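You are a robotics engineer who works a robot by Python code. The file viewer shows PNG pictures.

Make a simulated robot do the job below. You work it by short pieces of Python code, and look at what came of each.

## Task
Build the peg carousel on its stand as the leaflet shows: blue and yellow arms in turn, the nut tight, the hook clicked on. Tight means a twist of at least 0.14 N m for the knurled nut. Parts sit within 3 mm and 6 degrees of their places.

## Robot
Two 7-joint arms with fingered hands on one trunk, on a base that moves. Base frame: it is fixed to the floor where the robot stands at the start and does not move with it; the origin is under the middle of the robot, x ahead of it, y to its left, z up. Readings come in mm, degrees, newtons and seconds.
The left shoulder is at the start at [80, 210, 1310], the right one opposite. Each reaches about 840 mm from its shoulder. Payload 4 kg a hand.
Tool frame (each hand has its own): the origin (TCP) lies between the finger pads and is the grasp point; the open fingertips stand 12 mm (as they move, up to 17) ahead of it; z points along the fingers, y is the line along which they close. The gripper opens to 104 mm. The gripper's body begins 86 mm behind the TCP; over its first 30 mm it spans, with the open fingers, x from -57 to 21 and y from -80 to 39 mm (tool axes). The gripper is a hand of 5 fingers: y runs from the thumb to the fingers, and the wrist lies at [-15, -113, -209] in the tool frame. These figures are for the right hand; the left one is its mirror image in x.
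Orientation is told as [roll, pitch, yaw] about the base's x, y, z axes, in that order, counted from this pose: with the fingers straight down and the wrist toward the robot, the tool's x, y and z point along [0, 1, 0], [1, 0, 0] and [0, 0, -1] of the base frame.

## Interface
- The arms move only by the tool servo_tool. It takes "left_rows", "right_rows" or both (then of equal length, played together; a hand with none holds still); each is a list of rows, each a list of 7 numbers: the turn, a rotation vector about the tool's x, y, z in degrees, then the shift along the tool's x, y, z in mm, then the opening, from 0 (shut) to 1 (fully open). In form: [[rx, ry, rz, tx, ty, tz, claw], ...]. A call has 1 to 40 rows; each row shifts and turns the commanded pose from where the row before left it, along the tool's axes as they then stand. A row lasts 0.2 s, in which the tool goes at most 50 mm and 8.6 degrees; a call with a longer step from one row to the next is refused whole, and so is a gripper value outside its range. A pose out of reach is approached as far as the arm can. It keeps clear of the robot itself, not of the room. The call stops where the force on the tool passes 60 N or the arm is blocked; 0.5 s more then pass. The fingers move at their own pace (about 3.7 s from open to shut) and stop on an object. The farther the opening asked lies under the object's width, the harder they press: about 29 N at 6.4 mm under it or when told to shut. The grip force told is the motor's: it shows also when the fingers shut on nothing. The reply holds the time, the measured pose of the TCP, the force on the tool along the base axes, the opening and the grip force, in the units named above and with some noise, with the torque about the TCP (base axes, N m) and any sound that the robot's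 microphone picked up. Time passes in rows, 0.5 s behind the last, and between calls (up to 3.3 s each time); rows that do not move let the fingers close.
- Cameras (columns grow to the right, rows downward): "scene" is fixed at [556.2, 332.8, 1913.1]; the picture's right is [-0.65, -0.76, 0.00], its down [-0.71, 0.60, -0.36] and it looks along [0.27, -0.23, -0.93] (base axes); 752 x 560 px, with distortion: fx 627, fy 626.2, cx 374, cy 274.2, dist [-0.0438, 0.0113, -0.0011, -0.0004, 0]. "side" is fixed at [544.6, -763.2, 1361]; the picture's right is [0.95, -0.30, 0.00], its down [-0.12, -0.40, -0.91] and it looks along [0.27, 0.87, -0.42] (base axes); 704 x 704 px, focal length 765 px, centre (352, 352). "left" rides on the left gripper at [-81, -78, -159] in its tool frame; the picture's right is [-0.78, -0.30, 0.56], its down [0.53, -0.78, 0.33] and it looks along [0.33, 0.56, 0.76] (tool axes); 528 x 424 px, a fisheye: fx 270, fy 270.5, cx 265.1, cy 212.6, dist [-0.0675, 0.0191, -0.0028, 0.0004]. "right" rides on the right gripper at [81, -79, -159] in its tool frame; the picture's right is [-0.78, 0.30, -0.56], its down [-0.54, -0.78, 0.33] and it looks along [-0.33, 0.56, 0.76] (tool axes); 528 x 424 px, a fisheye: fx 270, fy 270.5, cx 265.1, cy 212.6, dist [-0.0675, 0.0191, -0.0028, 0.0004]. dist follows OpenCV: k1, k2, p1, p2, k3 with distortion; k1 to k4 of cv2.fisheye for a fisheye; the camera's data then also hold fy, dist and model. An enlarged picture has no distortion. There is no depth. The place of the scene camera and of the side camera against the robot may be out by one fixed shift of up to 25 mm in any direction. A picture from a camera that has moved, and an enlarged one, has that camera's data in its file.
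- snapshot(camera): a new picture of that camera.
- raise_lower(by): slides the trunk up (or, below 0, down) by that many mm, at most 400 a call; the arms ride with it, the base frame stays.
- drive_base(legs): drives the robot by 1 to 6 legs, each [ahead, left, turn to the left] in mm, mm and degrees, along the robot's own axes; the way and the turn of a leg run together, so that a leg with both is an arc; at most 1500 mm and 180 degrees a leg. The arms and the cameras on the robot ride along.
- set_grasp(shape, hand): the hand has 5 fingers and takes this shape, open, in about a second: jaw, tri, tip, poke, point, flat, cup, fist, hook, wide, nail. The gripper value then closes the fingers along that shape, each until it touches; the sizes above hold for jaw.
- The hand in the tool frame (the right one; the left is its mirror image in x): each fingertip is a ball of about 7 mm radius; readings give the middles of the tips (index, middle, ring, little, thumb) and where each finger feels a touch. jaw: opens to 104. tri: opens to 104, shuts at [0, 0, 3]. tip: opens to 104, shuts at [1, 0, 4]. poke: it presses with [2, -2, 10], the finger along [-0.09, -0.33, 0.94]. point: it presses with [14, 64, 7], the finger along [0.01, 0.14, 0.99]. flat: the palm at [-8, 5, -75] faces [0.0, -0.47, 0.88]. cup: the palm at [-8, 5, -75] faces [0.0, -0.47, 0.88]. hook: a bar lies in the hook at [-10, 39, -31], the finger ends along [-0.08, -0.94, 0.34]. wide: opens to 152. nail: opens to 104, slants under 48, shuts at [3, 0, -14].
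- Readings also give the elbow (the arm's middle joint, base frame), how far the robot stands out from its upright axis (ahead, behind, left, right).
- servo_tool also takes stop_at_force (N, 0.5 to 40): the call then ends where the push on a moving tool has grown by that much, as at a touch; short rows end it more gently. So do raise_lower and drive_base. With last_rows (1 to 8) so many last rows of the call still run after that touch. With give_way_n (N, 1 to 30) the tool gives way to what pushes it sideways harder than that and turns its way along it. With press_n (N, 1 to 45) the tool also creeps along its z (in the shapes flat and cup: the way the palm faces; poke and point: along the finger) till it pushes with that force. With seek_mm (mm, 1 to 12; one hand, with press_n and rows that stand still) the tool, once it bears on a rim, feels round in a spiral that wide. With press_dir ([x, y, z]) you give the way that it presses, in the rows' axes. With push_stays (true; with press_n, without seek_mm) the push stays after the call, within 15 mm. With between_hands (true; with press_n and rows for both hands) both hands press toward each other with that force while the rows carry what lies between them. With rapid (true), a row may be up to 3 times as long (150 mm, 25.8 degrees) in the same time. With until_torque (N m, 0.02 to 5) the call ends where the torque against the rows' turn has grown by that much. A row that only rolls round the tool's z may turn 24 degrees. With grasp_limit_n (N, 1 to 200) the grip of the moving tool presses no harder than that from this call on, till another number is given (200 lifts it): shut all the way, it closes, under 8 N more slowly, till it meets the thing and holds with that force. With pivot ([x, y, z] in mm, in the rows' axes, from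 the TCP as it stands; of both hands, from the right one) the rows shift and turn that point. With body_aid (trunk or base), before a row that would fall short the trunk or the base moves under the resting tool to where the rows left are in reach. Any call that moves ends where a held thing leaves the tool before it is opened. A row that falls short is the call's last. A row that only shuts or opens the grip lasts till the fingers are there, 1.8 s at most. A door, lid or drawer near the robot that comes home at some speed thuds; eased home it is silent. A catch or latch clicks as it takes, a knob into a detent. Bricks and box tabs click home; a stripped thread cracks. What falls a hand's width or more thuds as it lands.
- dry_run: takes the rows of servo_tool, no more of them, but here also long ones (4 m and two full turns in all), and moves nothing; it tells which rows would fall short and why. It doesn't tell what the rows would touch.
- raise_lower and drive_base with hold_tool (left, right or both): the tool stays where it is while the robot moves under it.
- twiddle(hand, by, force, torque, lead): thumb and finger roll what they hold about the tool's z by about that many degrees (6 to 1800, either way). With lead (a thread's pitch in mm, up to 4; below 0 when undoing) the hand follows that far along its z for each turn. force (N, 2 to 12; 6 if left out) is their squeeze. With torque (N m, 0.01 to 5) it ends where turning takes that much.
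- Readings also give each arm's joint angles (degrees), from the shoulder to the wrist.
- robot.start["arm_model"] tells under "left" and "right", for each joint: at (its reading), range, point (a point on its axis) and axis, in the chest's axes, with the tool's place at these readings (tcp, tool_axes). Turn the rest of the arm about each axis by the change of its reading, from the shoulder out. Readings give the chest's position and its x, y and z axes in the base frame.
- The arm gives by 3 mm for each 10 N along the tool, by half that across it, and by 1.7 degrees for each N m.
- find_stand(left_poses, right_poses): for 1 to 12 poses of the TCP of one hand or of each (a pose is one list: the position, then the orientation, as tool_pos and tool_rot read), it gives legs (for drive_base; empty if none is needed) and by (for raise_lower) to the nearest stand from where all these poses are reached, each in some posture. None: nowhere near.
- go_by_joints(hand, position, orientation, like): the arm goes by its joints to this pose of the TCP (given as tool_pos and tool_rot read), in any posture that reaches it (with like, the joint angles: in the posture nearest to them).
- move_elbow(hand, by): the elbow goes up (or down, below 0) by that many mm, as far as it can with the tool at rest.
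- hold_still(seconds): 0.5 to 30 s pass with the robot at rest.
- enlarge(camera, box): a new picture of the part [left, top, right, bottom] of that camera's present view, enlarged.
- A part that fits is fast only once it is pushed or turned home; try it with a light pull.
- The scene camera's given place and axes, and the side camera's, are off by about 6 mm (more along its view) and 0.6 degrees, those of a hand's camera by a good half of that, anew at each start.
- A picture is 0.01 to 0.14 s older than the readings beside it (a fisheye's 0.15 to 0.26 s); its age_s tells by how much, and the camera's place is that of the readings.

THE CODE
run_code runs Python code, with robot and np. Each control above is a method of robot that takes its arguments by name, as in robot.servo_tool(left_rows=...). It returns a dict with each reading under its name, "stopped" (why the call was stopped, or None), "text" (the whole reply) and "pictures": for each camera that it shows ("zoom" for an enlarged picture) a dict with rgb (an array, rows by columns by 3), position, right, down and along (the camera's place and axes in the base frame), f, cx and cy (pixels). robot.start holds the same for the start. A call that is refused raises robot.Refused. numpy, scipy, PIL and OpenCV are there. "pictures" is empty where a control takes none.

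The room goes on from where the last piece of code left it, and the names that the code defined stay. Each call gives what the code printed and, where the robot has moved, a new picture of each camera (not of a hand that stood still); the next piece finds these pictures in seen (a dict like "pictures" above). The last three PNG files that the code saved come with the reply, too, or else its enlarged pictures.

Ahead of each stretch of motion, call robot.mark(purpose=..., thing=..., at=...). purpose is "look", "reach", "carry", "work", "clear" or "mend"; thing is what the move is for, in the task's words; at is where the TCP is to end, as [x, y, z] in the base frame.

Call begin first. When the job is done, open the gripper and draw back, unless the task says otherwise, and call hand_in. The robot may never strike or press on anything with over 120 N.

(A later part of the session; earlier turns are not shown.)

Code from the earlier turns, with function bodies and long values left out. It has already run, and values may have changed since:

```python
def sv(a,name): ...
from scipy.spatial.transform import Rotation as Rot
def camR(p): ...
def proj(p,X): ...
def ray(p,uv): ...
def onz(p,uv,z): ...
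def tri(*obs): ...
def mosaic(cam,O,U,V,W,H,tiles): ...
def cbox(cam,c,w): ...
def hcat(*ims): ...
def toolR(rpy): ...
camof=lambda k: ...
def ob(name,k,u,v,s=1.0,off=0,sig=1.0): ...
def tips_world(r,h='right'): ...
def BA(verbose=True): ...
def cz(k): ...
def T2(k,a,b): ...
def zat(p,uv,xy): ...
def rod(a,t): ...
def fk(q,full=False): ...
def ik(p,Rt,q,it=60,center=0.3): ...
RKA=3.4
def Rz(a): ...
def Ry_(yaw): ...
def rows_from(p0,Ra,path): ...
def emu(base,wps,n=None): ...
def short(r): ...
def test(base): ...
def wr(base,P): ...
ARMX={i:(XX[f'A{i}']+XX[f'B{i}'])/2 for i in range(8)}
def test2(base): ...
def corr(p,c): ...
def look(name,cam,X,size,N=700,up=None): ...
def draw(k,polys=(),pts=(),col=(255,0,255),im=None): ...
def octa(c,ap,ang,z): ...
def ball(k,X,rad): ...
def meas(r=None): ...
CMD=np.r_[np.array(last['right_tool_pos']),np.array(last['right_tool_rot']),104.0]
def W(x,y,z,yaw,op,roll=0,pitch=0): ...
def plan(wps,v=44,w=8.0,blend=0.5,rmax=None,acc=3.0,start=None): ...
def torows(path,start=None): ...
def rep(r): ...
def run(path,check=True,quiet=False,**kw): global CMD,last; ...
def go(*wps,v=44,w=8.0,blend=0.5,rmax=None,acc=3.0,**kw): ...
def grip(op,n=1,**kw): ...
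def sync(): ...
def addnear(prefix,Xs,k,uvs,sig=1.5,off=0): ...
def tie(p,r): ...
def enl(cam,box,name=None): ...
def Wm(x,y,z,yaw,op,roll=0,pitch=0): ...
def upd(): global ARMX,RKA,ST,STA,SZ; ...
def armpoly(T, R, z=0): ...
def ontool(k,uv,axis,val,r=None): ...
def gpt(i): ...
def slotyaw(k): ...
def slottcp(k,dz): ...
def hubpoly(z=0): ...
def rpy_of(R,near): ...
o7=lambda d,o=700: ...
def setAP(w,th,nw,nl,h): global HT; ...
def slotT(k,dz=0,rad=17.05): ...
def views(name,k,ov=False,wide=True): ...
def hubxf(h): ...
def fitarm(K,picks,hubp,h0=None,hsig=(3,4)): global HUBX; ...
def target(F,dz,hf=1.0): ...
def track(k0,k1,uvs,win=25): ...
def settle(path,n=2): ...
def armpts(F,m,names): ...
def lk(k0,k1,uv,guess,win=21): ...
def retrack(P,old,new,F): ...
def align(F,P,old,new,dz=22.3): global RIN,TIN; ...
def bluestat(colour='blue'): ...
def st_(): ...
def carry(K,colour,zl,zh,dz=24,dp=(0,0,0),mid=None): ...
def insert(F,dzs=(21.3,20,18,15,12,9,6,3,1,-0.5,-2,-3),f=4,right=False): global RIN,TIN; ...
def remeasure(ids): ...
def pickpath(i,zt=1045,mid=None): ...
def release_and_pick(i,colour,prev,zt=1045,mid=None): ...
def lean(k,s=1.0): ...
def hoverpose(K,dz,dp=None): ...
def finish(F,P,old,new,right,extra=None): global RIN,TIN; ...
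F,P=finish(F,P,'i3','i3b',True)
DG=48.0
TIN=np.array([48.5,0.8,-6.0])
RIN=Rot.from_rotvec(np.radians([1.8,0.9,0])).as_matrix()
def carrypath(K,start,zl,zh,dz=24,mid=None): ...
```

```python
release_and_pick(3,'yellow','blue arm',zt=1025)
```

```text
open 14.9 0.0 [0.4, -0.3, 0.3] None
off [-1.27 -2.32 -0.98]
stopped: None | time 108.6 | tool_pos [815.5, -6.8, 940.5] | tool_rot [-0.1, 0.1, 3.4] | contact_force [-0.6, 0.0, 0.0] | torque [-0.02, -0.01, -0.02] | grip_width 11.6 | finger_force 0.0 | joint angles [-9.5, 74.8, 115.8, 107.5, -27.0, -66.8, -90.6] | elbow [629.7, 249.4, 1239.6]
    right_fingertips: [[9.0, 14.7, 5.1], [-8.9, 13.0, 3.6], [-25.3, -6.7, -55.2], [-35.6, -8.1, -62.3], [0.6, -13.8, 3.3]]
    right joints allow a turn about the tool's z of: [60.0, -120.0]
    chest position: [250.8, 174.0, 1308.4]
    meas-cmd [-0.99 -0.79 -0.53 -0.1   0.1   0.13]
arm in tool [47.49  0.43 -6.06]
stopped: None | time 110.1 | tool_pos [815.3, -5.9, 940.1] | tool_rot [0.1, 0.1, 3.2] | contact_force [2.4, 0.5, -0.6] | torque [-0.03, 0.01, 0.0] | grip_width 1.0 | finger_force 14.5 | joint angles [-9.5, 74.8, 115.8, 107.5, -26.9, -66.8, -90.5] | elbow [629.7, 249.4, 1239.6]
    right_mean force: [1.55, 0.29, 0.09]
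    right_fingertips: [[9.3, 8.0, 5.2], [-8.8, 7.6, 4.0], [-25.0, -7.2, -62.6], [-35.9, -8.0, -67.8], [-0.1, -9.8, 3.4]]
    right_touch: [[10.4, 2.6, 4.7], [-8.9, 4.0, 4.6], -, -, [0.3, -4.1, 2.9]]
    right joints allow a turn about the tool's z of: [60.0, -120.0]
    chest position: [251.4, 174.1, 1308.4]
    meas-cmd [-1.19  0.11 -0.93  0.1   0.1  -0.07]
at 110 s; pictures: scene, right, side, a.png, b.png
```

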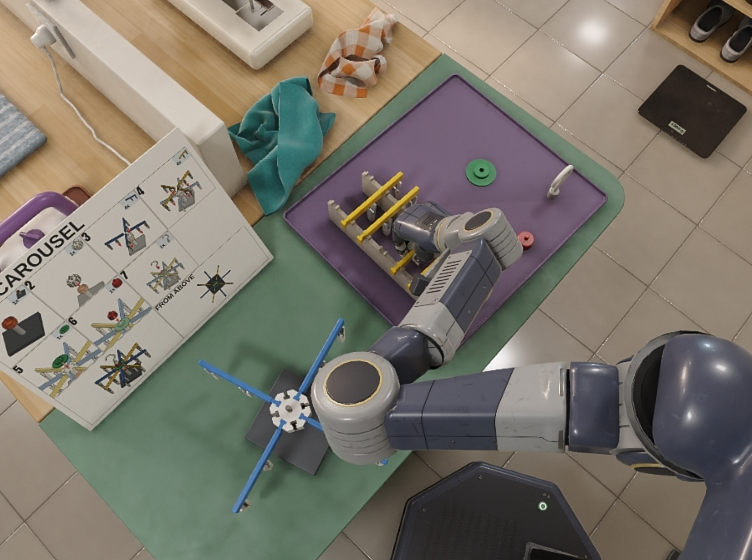

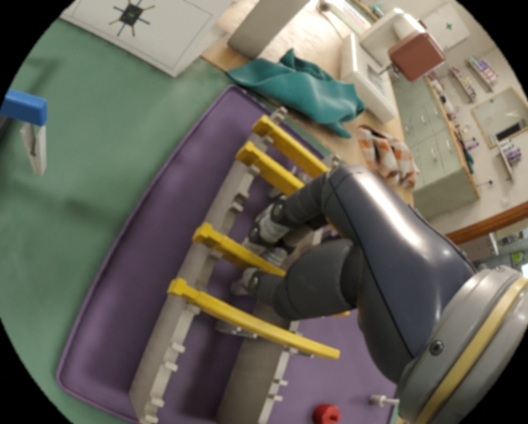

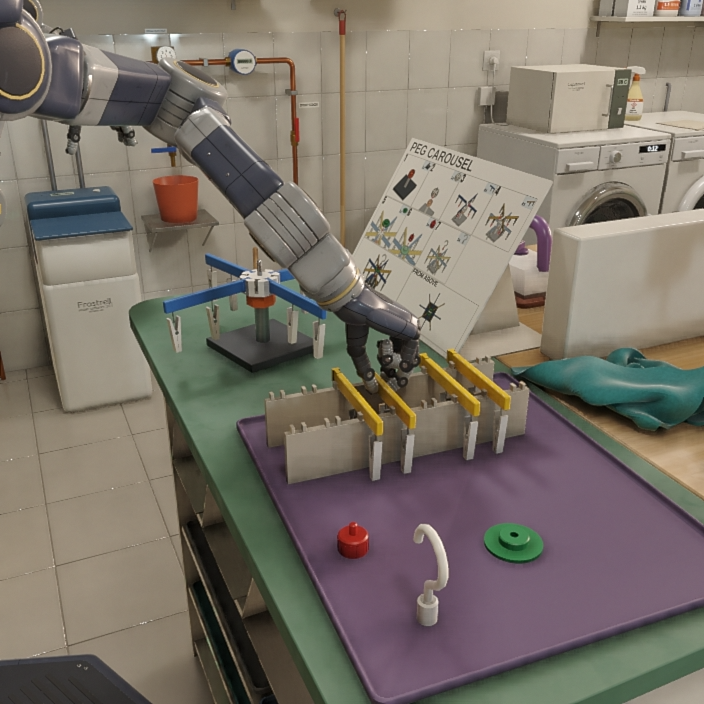

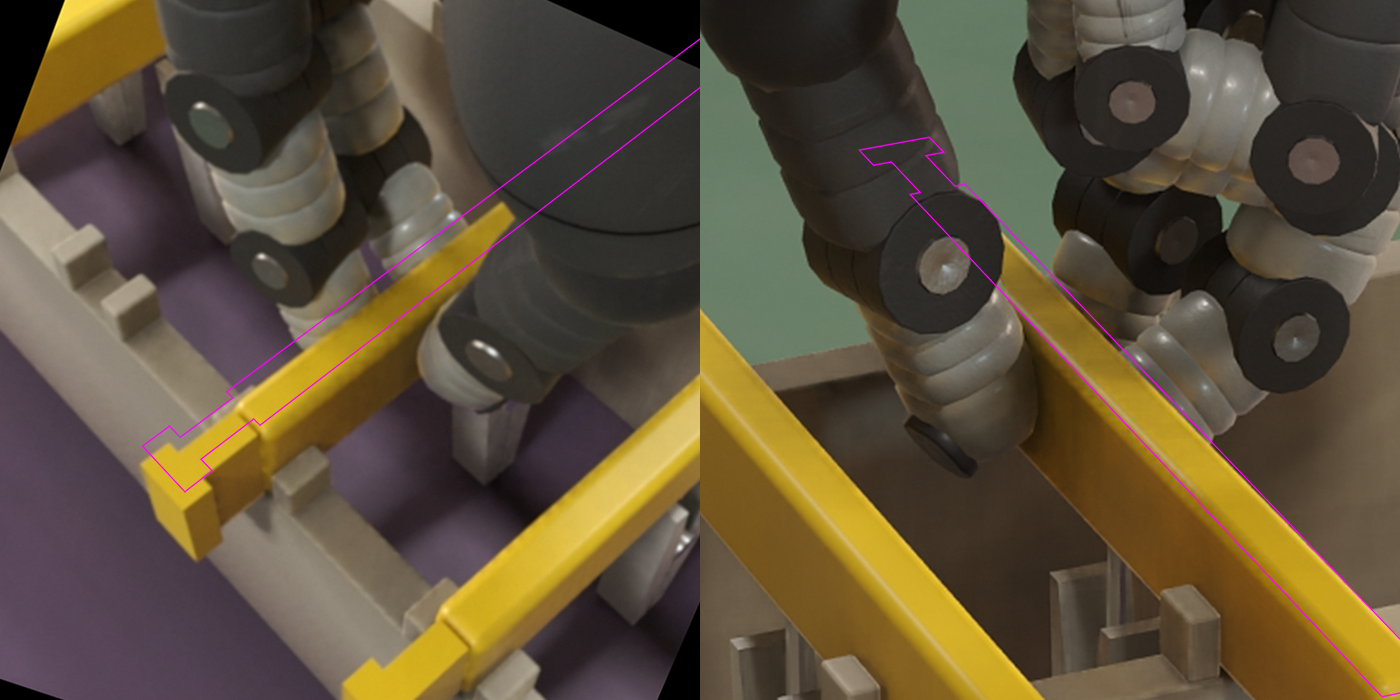

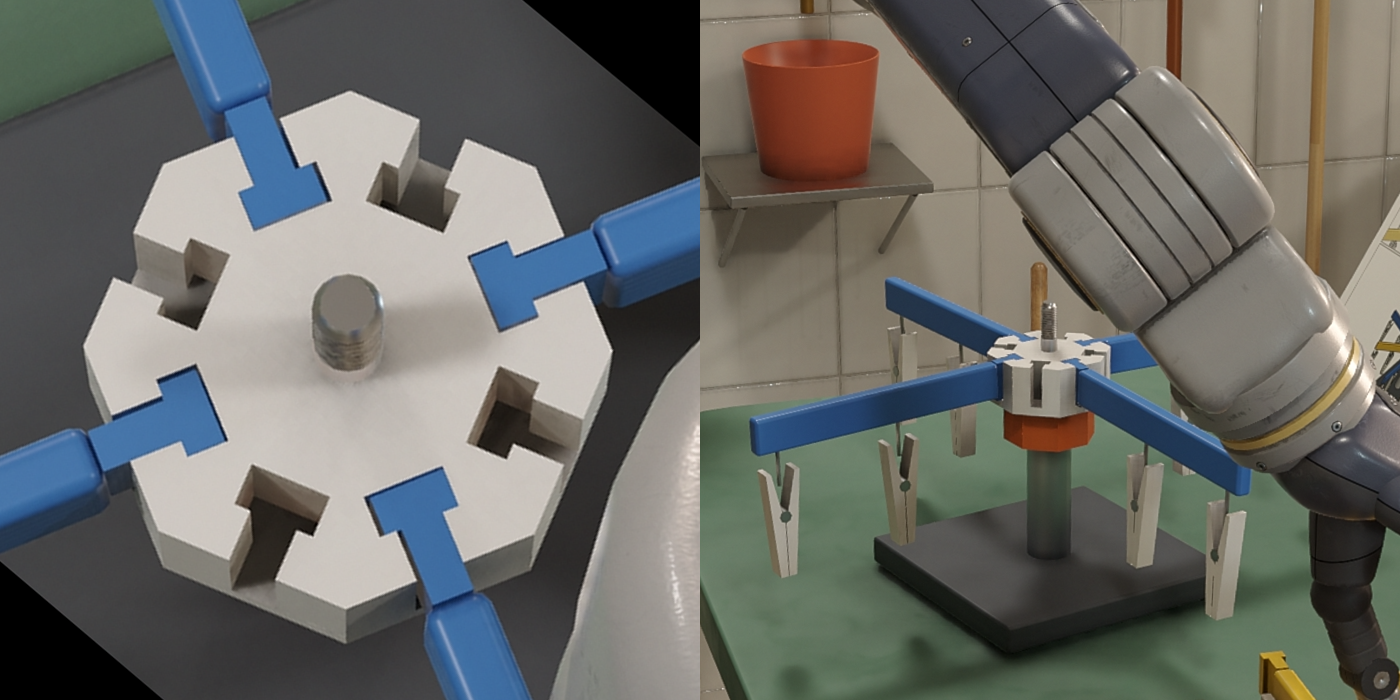

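```python
TIN=np.array([48.0,-0.5,-6.3]); RIN=Rot.from_rotvec(np.radians([2.5,0.9,0])).as_matrix()
K=3
r=carry(K,'yellow',1075,1082,dz=24.5)
ks=views('i4',K)
```

```text
23
stopped: None | time 115.3 | tool_pos [674.3, 332.4, 1001.1] | tool_rot [-0.9, -2.6, -112.3] | contact_force [-0.1, -0.3, 1.4] | torque [-0.02, 0.03, -0.01] | grip_width 1.1 | finger_force 15.2 | joint angles [-51.5, 84.7, 104.9, 58.0, -118.7, -105.0, 138.2] | elbow [441.9, 341.0, 1289.7]
    right_fingertips: [[9.1, 8.1, 5.4], [-8.8, 7.6, 4.0], [-25.4, -3.6, -65.9], [-36.7, -5.9, -69.3], [-0.1, -9.8, 3.4]]
    right_touch: [[7.5, 2.6, 4.0], [-9.0, 2.8, 4.4], -, -, [0.0, -5.2, 3.0]]
    right joints allow a turn about the tool's z of: [40.0, -90.0]
    chest position: [250.7, 174.8, 1310.9]
    meas-cmd [-0.36 -0.07  0.37  0.   -0.1  -0.05]
at 115 s; pictures: scene, right, side, a.png, b.png, c.png
```

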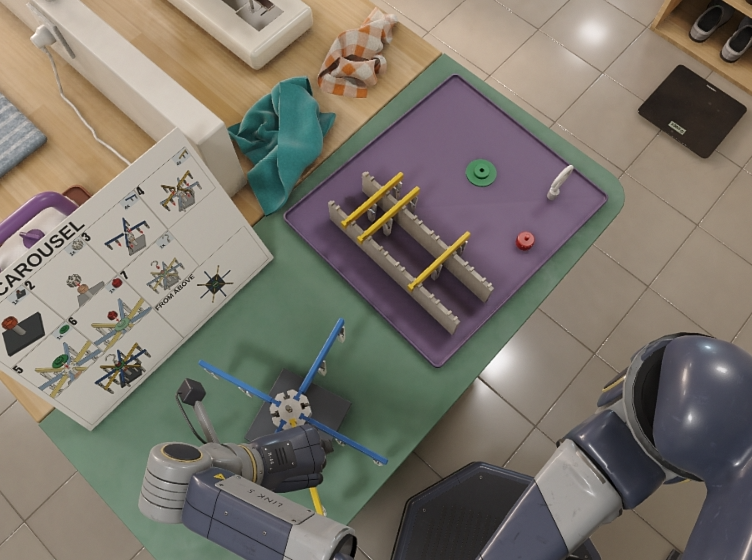

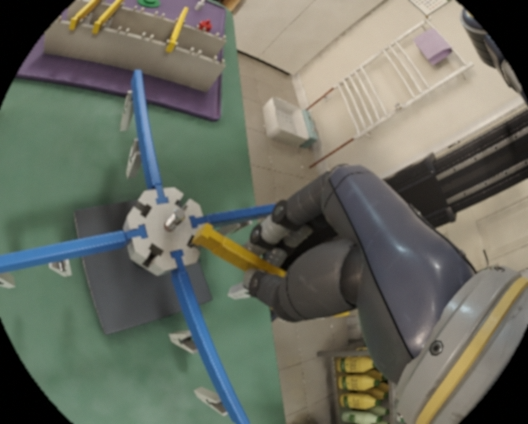

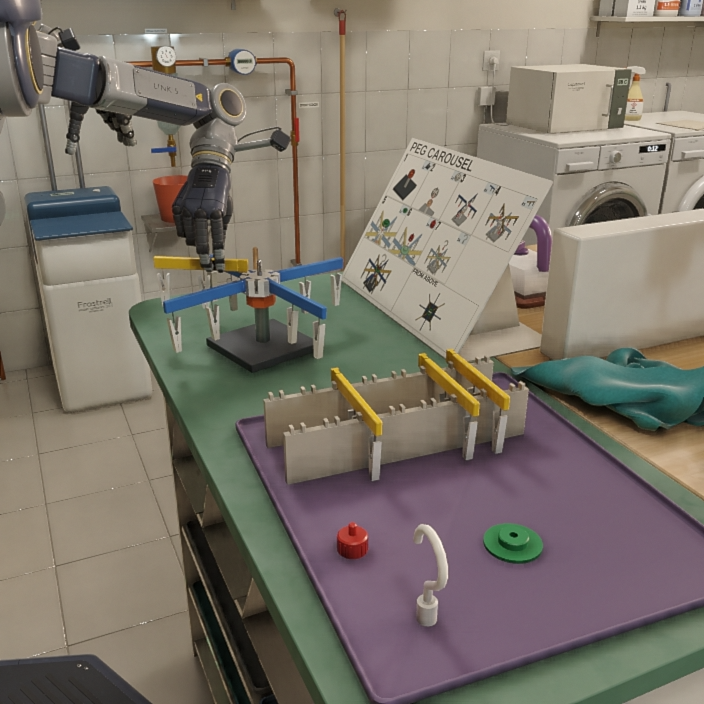

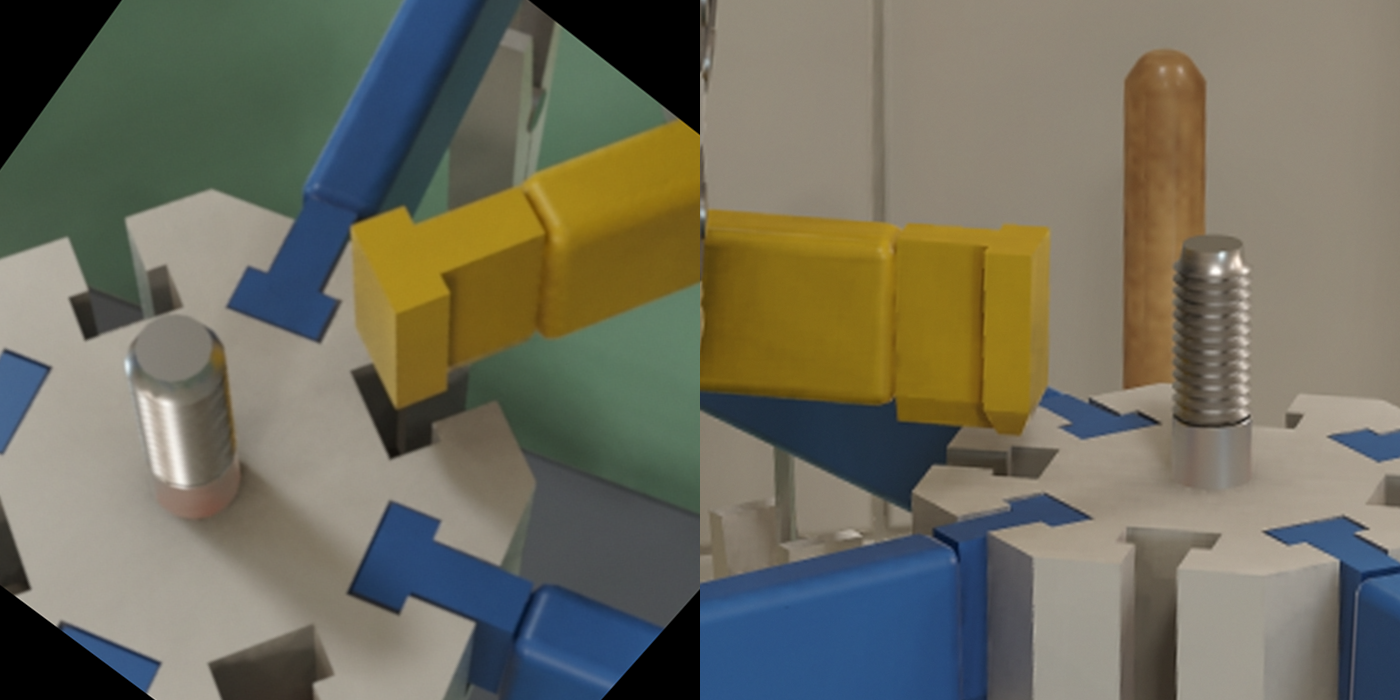

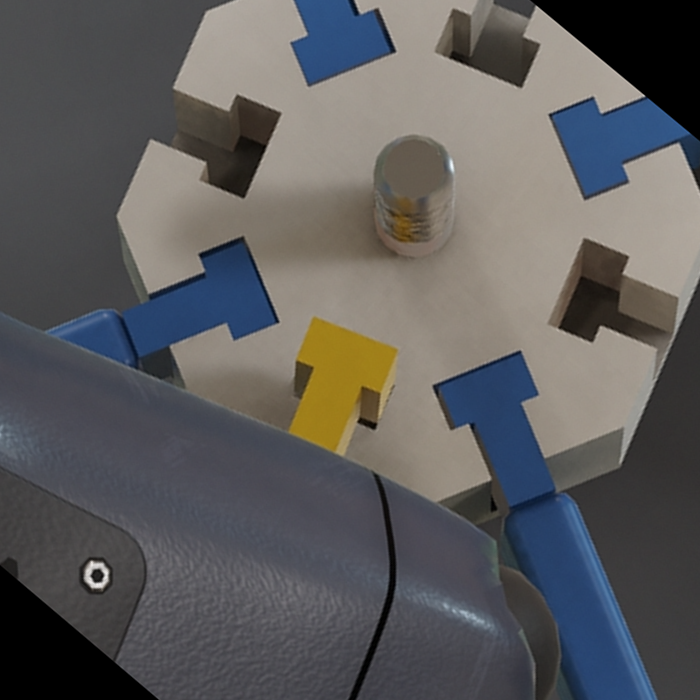

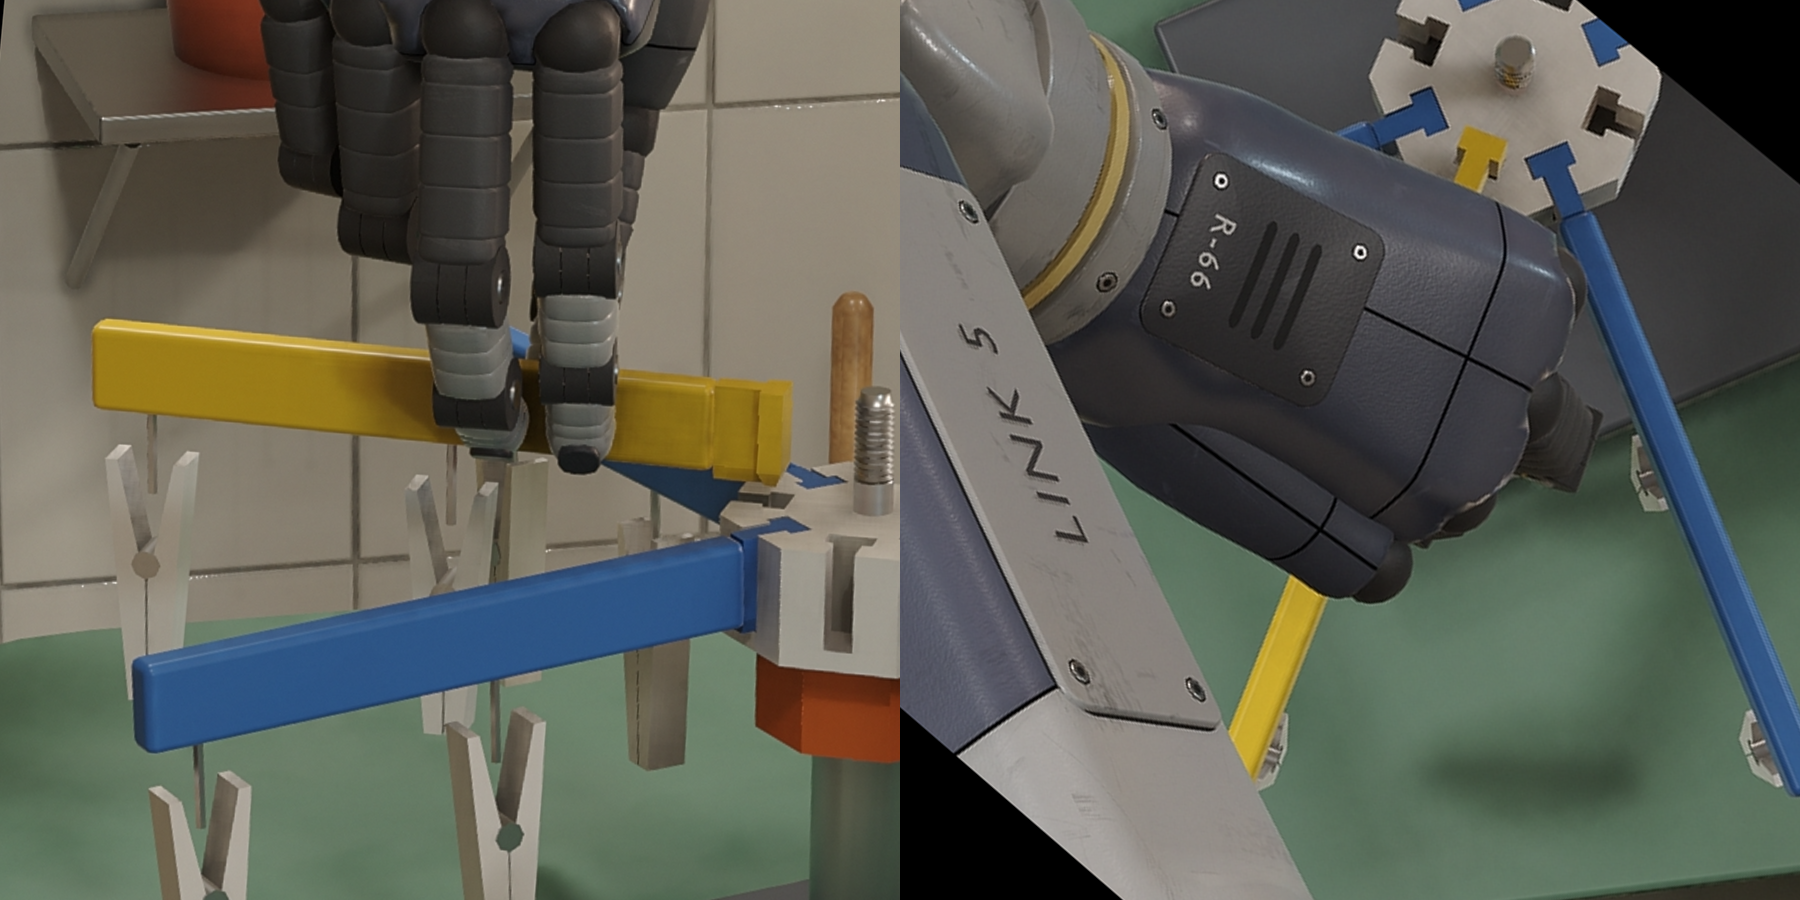

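```python
P=({'i4_r':{'F+':(352,228),'F-':(396,312),'B-':(449,292),'B+':(405,208),'Fb-':(398,407),'N-':(542,234),'N+':(520,190),'Bb-':(447,388)},
 'i4_sd':o7({'F+':(1032,253),'B+':(984,250),'F-':(1050,229),'B-':(1004,226),'Fb+':(1031,410),'Bb+':(983,408)}),
 'i4_sc':{'F+':(398,351),'F-':(314,317),'B-':(296,360),'B+':(380,394)},
 'i4w_sd':{'tip':(100,324),'tipb+':(94,407)}},
 {'i4_r':[(213,189),(125,217),(68,238),(535,483),(499,402),(390,459),(351,371),(390,501),(347,595),(314,625),(209,662),(321,342),(226,307),(51,368),(173,347),(85,339)],
  'i4_sd':o7([(1034,558),(1120,565),(1180,570),(1265,575),(1221,533),(1127,527),(1092,518),(1212,243),(1263,532),(1159,421)]),
  'i4_sc':[(117,217),(150,140),(281,112),(244,198),(244,237),(279,323),(413,167),(587,239),(549,324),(522,351),(433,385),(522,86),(436,52),(618,428)]})
F=fitarm(3,*P)
d=target(F,22)-CMD; print(d)
if abs(d[:6]).max()<5: F,P=finish(F,P,'i4','i4b',False)
```

```text
i4_r {'F+': [0.5, -0.8], 'F-': [0.3, 2.2], 'B-': [1.4, 1.3], 'B+': [0.6, -0.7], 'Fb-': [-1.6, 1.3], 'N-': [0.2, -1.1], 'N+': [-2.2, -1.0], 'Bb-': [-1.0, 0.8]}
  i4_sd {'F+': [-0.7, 0.4], 'B+': [0.8, -0.3], 'F-': [-0.7, -2.5], 'B-': [-0.9, -3.2], 'Fb+': [-2.3, 3.4], 'Bb+': [-0.6, 1.5]}
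  i4_sc {'F+': [-0.4, -2.0], 'F-': [0.1, 0.2], 'B-': [0.8, 0.9], 'B+': [0.3, -1.3]}
  i4w_sd {'tip': [2.7, -1.8], 'tipb+': [4.0, 1.0]}
  hub i4_r [1.6 2.3 2.3 0.9 4.7 1.1 1.3 0.9 1.8 1.6 2.  0.6 1.7 1.2 0.5 0.7]
  hub i4_sd [0.8 2.5 4.2 0.5 1.  0.6 1.  1.2 0.3 3. ]
  hub i4_sc [0.4 2.4 2.1 1.3 1.5 1.7 3.  1.4 0.9 2.3 2.5 0.6 1.  6.4]
in hand [47.79  0.57 -6.    2.81 -0.05 -1.15] +- [0.15 0.22 0.23 0.43 0.18 0.31]
hub [ 0.13  0.29  0.08 -0.04  0.01 -0.62] +- [0.15 0.2  0.23 0.17 0.19 0.12]
{'right': array([ 0.9 ,  2.34,  0.75,  0.14,  0.11, -0.5 ]), 'scene': array([ 0.01, -0.03, -0.01, -0.08,  0.  , -0.02]), 'side': array([-0.54, -0.01, -0.01,  0.06, -0.01,  0.06])}
T in slot frame (inward, y, down) [ -0.32   1.   -23.84] bottom [-0.66  0.91 -3.85] rot [ 0.26 -0.99 -1.7 ]
[ 1.33  2.03 -2.67  0.99 -0.25 -1.75  0.  ]
stopped: None | time 116.9 | tool_pos [674.6, 333.1, 998.4] | tool_rot [0.2, -3.0, -114.0] | contact_force [0.0, -0.4, 0.3] | torque [0.03, -0.01, -0.01] | grip_width 1.1 | finger_force 14.8 | joint angles [-50.8, 84.1, 104.8, 56.8, -118.1, -105.7, 140.7] | elbow [444.9, 337.0, 1286.3]
    right_mean force: [-0.11, 0.03, -0.39]
    right_fingertips: [[9.1, 8.1, 5.4], [-8.8, 7.6, 4.0], [-25.4, -3.6, -65.9], [-36.7, -5.9, -69.3], [-0.1, -9.8, 3.4]]
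    right_touch: [[8.0, 2.9, 4.0], [-8.8, 3.1, 4.8], -, -, [0.3, -5.2, 3.3]]
    right joints allow a turn about the tool's z of: [40.0, -90.0]
    chest position: [250.7, 174.8, 1310.9]
    meas-cmd [-1.38 -1.4   0.34  0.11 -0.25 -0.  ]
  i4b_r {'F+': [1.5, -1.2], 'F-': [-0.8, 1.2], 'B-': [0.4, 1.0], 'B+': [-0.7, -0.5], 'Fb-': [-5.5, 3.1], 'N-': [-2.2, -1.3], 'N+': [-3.3, -0.5], 'Bb-': [-4.8, 3.0]}
  i4b_sd {'F+': [-0.9, -0.7], 'B+': [0.0, -0.3], 'F-': [-2.2, -3.4], 'B-': [-1.9, -3.9], 'Fb+': [-4.2, 5.9], 'Bb+': [-1.5, 1.4]}
  i4b_sc {'F+': [-2.2, -1.3], 'F-': [-1.7, 1.1], 'B-': [3.5, 3.4], 'B+': [-1.7, -0.9]}
  i4bw_sd {'tip': [0.4, -2.7], 'tipb+': [1.8, -0.1]}
  hub i4b_r [1.6 1.6 3.2 1.2 3.1 2.7 2.7 2.3 3.1 0.3 1.1 0.7 2.3 3.5 2.2]
  hub i4b_sd [1.1 3.2 3.2 1.3 1.2 2.  1.7 1.  0.8 3.8]
  hub i4b_sc [0.9 2.8 1.7 1.1 1.  1.  1.  1.6 1.8 2.9 0.2 1.4 7.2]
in hand [48.66  0.56 -5.43  3.44 -0.46 -1.45] +- [0.16 0.23 0.23 0.71 0.2  0.3 ]
hub [ 0.17  0.25  0.13  0.22 -0.26 -0.58] +- [0.15 0.21 0.23 0.19 0.24 0.13]
{'right': array([ 0.76,  2.4 ,  1.73, -0.54, -1.28, -0.18]), 'scene': array([-0.03, -0.06, -0.03,  0.06,  0.03,  0.03]), 'side': array([-0.49,  0.02, -0.01, -0.01,  0.02, -0.01])}
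T in slot frame (inward, y, down) [  0.44   1.44 -21.49] bottom [ 0.28  1.39 -1.49] rot [ 0.14 -0.44 -0.3 ]
rest [ 0.3   1.7   0.14  0.45 -0.12 -0.33  0.  ] 20
stopped: None | time 119.7 | tool_pos [675.5, 337.3, 973.1] | tool_rot [0.8, -2.6, -114.1] | contact_force [-2.6, -0.3, 3.7] | torque [-0.01, -0.04, -0.03] | grip_width 1.1 | finger_force 14.8 | joint angles [-50.0, 81.1, 105.1, 53.9, -115.8, -104.1, 143.3] | elbow [445.7, 336.3, 1268.3]
    right_fingertips: [[8.0, 8.1, 5.6], [-8.8, 7.6, 4.0], [-25.4, -3.6, -65.9], [-36.7, -5.9, -69.3], [-1.6, -10.2, 3.0]]
    right_touch: [[8.3, 3.9, 3.8], [-8.9, 2.4, 4.5], -, -, [-0.4, -4.9, 3.6]]
    right joints allow a turn about the tool's z of: [30.0, -100.0]
    chest position: [248.9, 175.4, 1310.9]
    meas-cmd [-0.89  1.01 -0.1   0.26  0.28  0.22]
at 120 s; pictures: scene, right, side, c.png, a.png, b.png
```

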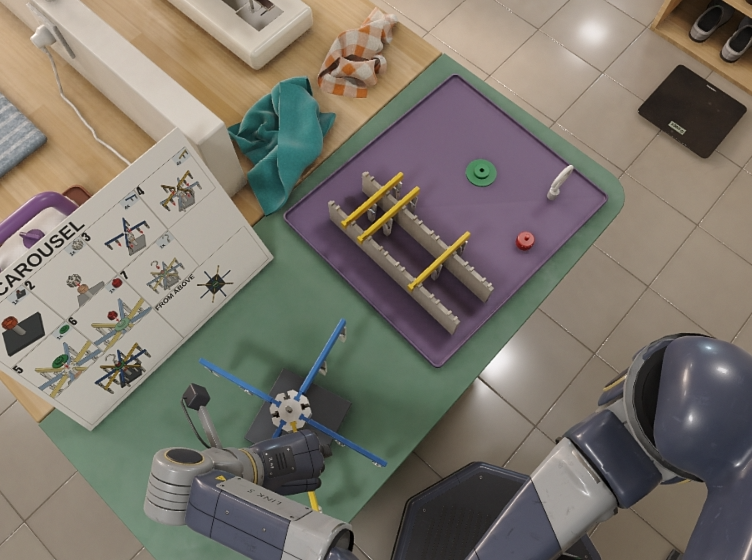

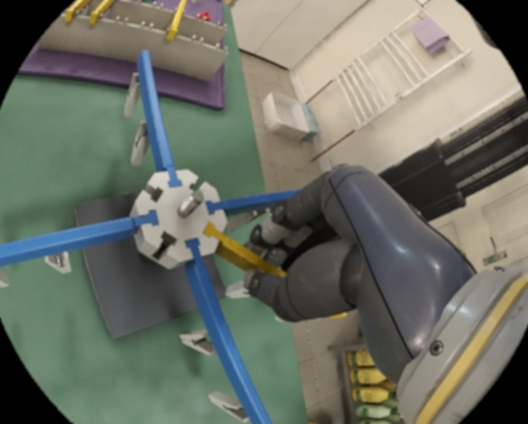

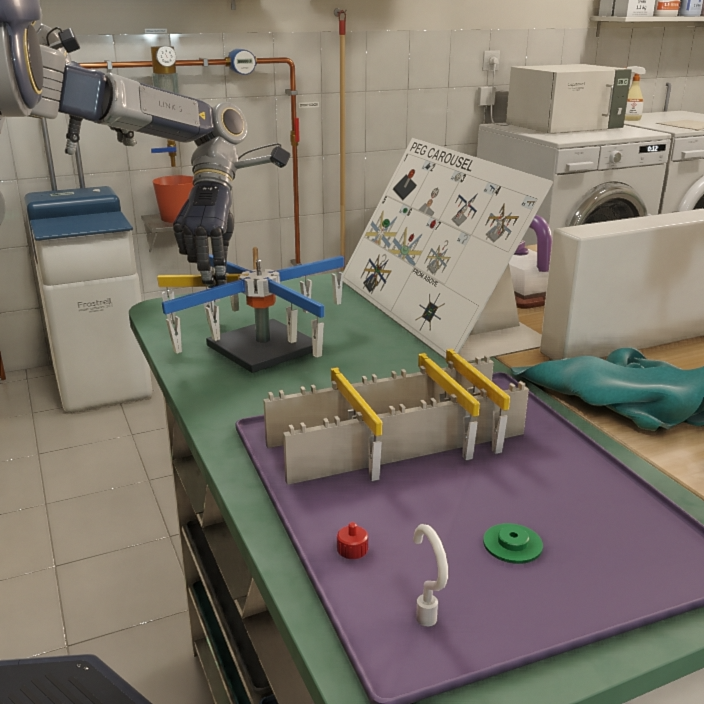

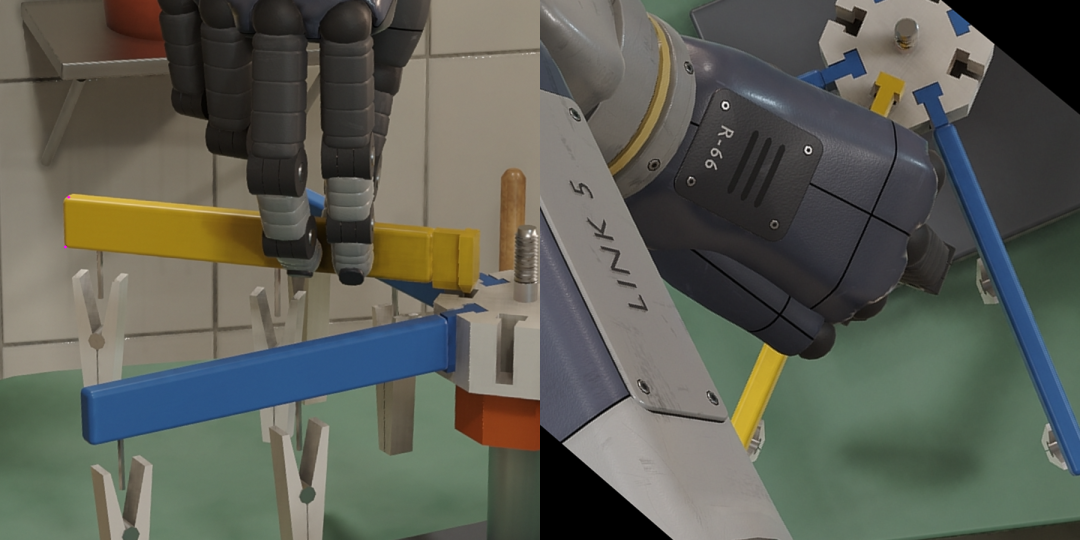

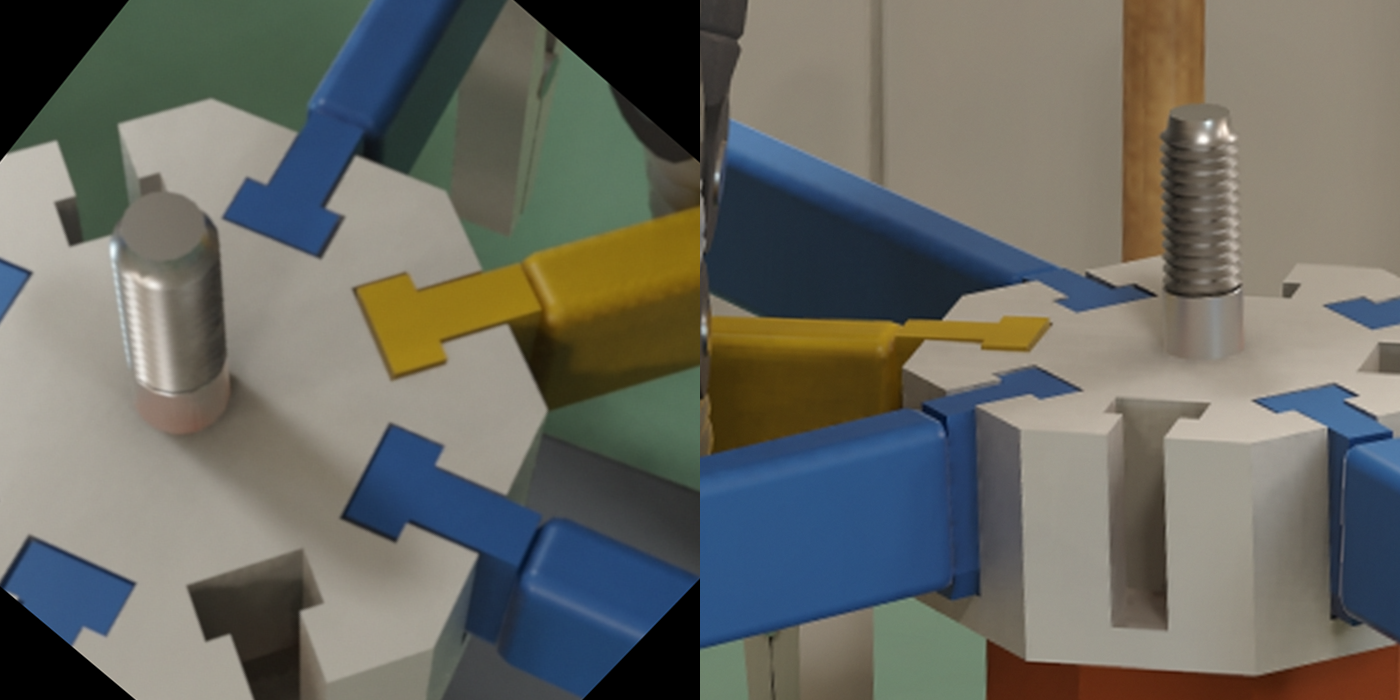

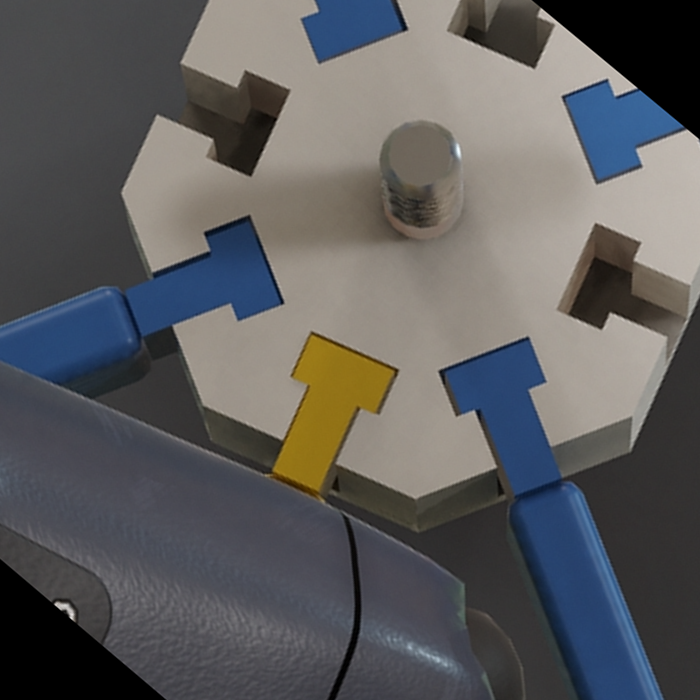

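```python
remeasure([2,5,6])
def gpt(i): return ARMX[i]+Ry_(RKA)@[-DG,1.0,4.7]
release_and_pick(6,'yellow','yellow arm',zt=1040)
```

```text
2 [-1.66 -0.57  0.  ]
5 [-1.75 -0.2  -0.  ]
6 [-1.74 -0.14  0.  ]
open 15.9 0.0 [0.0, 0.3, 0.0] None
off [ 0.71  0.18 -1.97]
stopped: None | time 127.8 | tool_pos [934.8, 0.2, 940.8] | tool_rot [0.0, 0.1, 3.0] | contact_force [-0.1, 0.9, 0.8] | torque [0.02, -0.01, 0.0] | grip_width 13.1 | finger_force 0.0 | joint angles [4.2, 87.5, 120.5, 82.4, -47.3, -46.5, -84.7] | elbow [685.2, 199.4, 1305.9]
    right_fingertips: [[8.8, 11.9, 4.1], [-9.1, 13.6, 4.1], [-25.5, -6.6, -55.1], [-35.8, -7.8, -61.9], [-0.3, -14.2, 2.9]]
    right joints allow a turn about the tool's z of: [30.0, -110.0]
    chest position: [250.7, 174.3, 1308.3]
    meas-cmd [-0.32  0.11 -0.91  0.    0.1  -0.27]
arm in tool [47.59 -0.77 -5.66]
stopped: None | time 129.3 | tool_pos [934.5, 0.4, 941.1] | tool_rot [0.0, 0.1, 3.0] | contact_force [0.5, 0.5, -0.1] | torque [0.03, 0.01, 0.03] | grip_width 5.4 | finger_force 14.9 | joint angles [4.2, 87.5, 120.5, 82.5, -47.3, -46.6, -84.7] | elbow [685.2, 199.4, 1305.9]
    right_mean force: [0.41, -0.15, 0.14]
    right_fingertips: [[7.8, 8.9, 3.7], [-8.6, 9.0, 3.1], [-25.2, -8.1, -63.0], [-36.2, -8.5, -68.5], [0.2, -8.5, 1.9]]
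    right_touch: [[7.9, 4.0, 2.8], [-9.3, 4.0, 2.7], -, -, [-0.3, -4.4, 1.2]]
    right joints allow a turn about the tool's z of: [30.0, -110.0]
    chest position: [250.7, 174.3, 1308.3]
    meas-cmd [-0.62  0.31 -0.61  0.    0.1  -0.27]
at 129 s; pictures: scene, right, side, a.png, b.png
```

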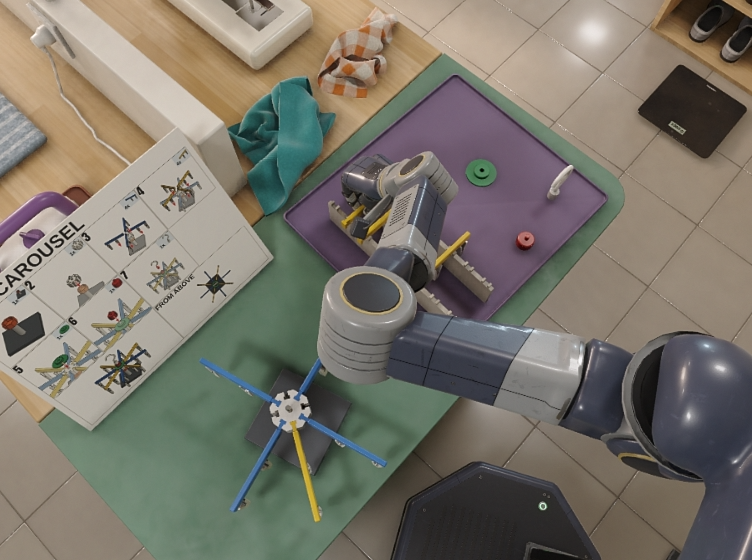

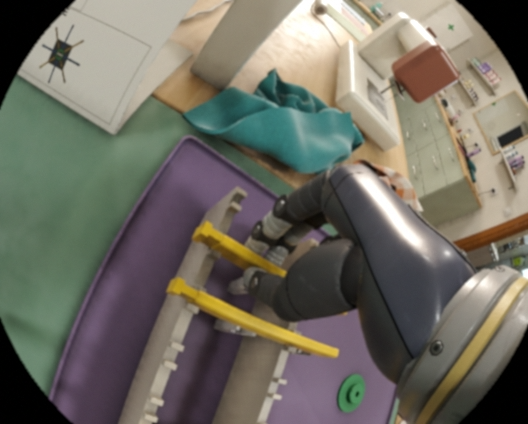

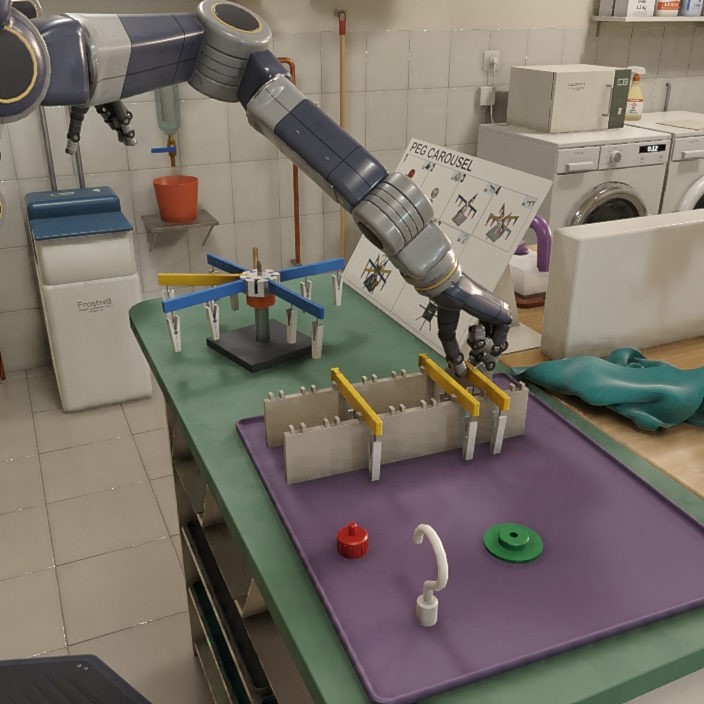

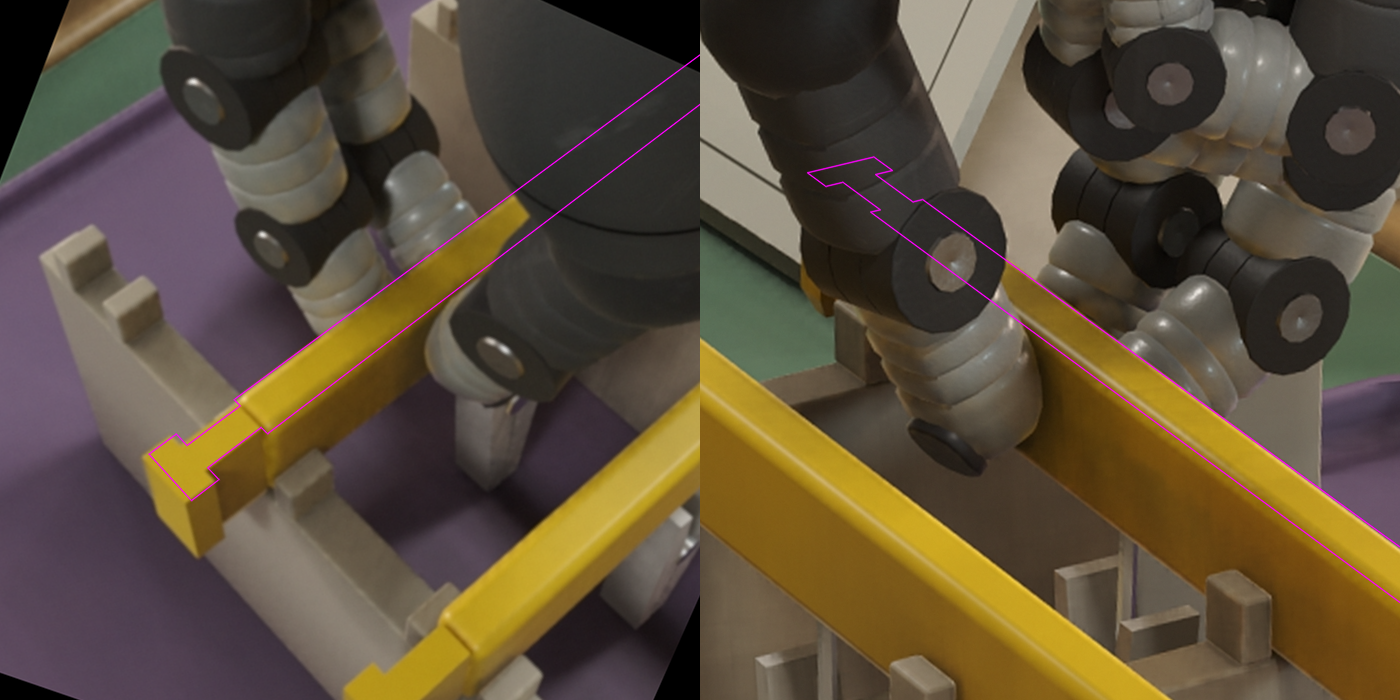

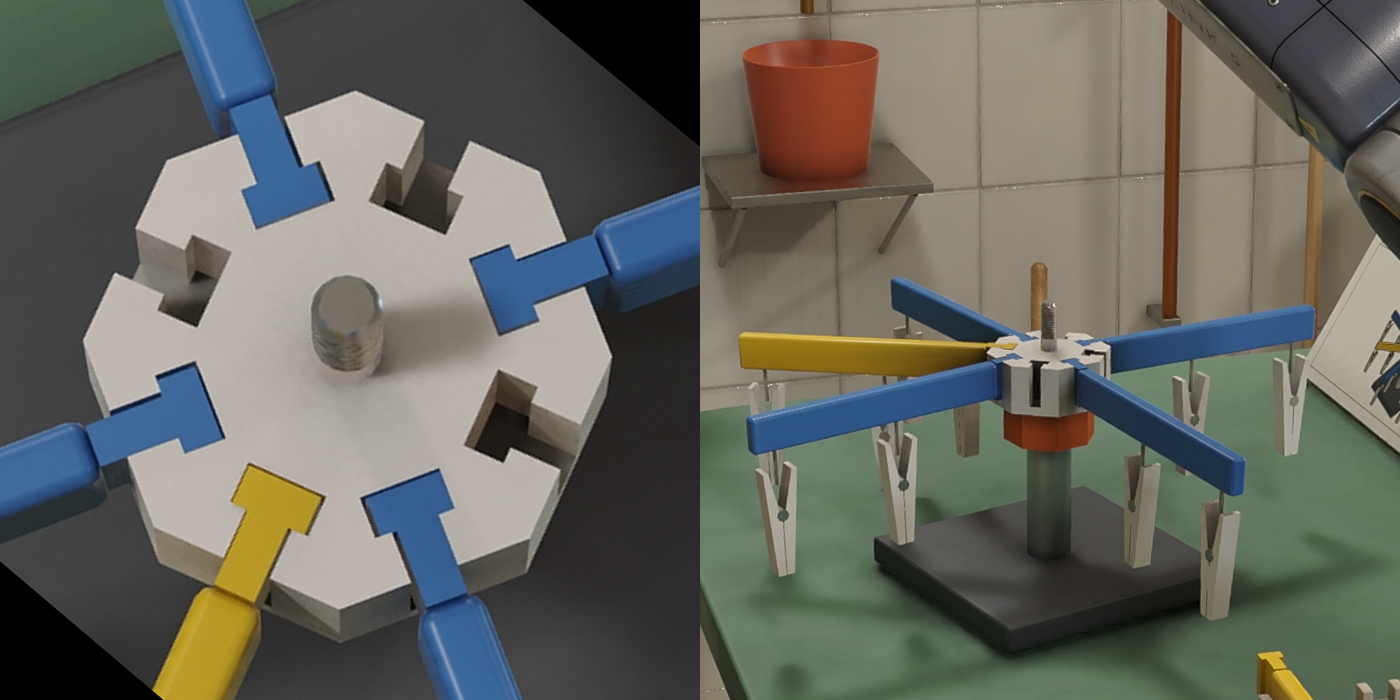

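```python
HUBX=np.array([0.1,0.25,0,0,0,-1.5]); TIN=np.array([48.3,0.3,-6.0]); RIN=Rot.from_rotvec(np.radians([2.8,0.5,-0.3])).as_matrix()
K=7
r=carry(K,'yellow',1055,1060,dz=24.5)
ks=views('i5',K)
```

```text
16
stopped: None | time 133.6 | tool_pos [796.7, 281.8, 1000.5] | tool_rot [-0.6, -2.8, 65.9] | contact_force [-0.3, -0.3, 0.1] | torque [-0.02, 0.0, 0.03] | grip_width 3.4 | finger_force 15.0 | joint angles [-30.9, 97.3, 119.7, 98.2, -51.2, -71.1, -116.0] | elbow [542.2, 311.8, 1359.0]
    right_fingertips: [[11.0, 7.8, 3.5], [-7.8, 9.4, 3.3], [-24.9, -3.9, -65.3], [-36.6, -5.8, -71.3], [0.2, -8.5, 1.9]]
    right_touch: [[9.4, 3.3, 4.8], [-8.4, 5.0, 3.3], -, -, [0.0, -3.9, 2.9]]
    right joints allow a turn about the tool's z of: [30.0, -110.0]
    chest position: [250.0, 174.1, 1309.9]
    meas-cmd [ 1.63 -0.32 -0.16 -0.11  0.   -0.04]
at 134 s; pictures: scene, right, side, a.png, b.png, c.png
```

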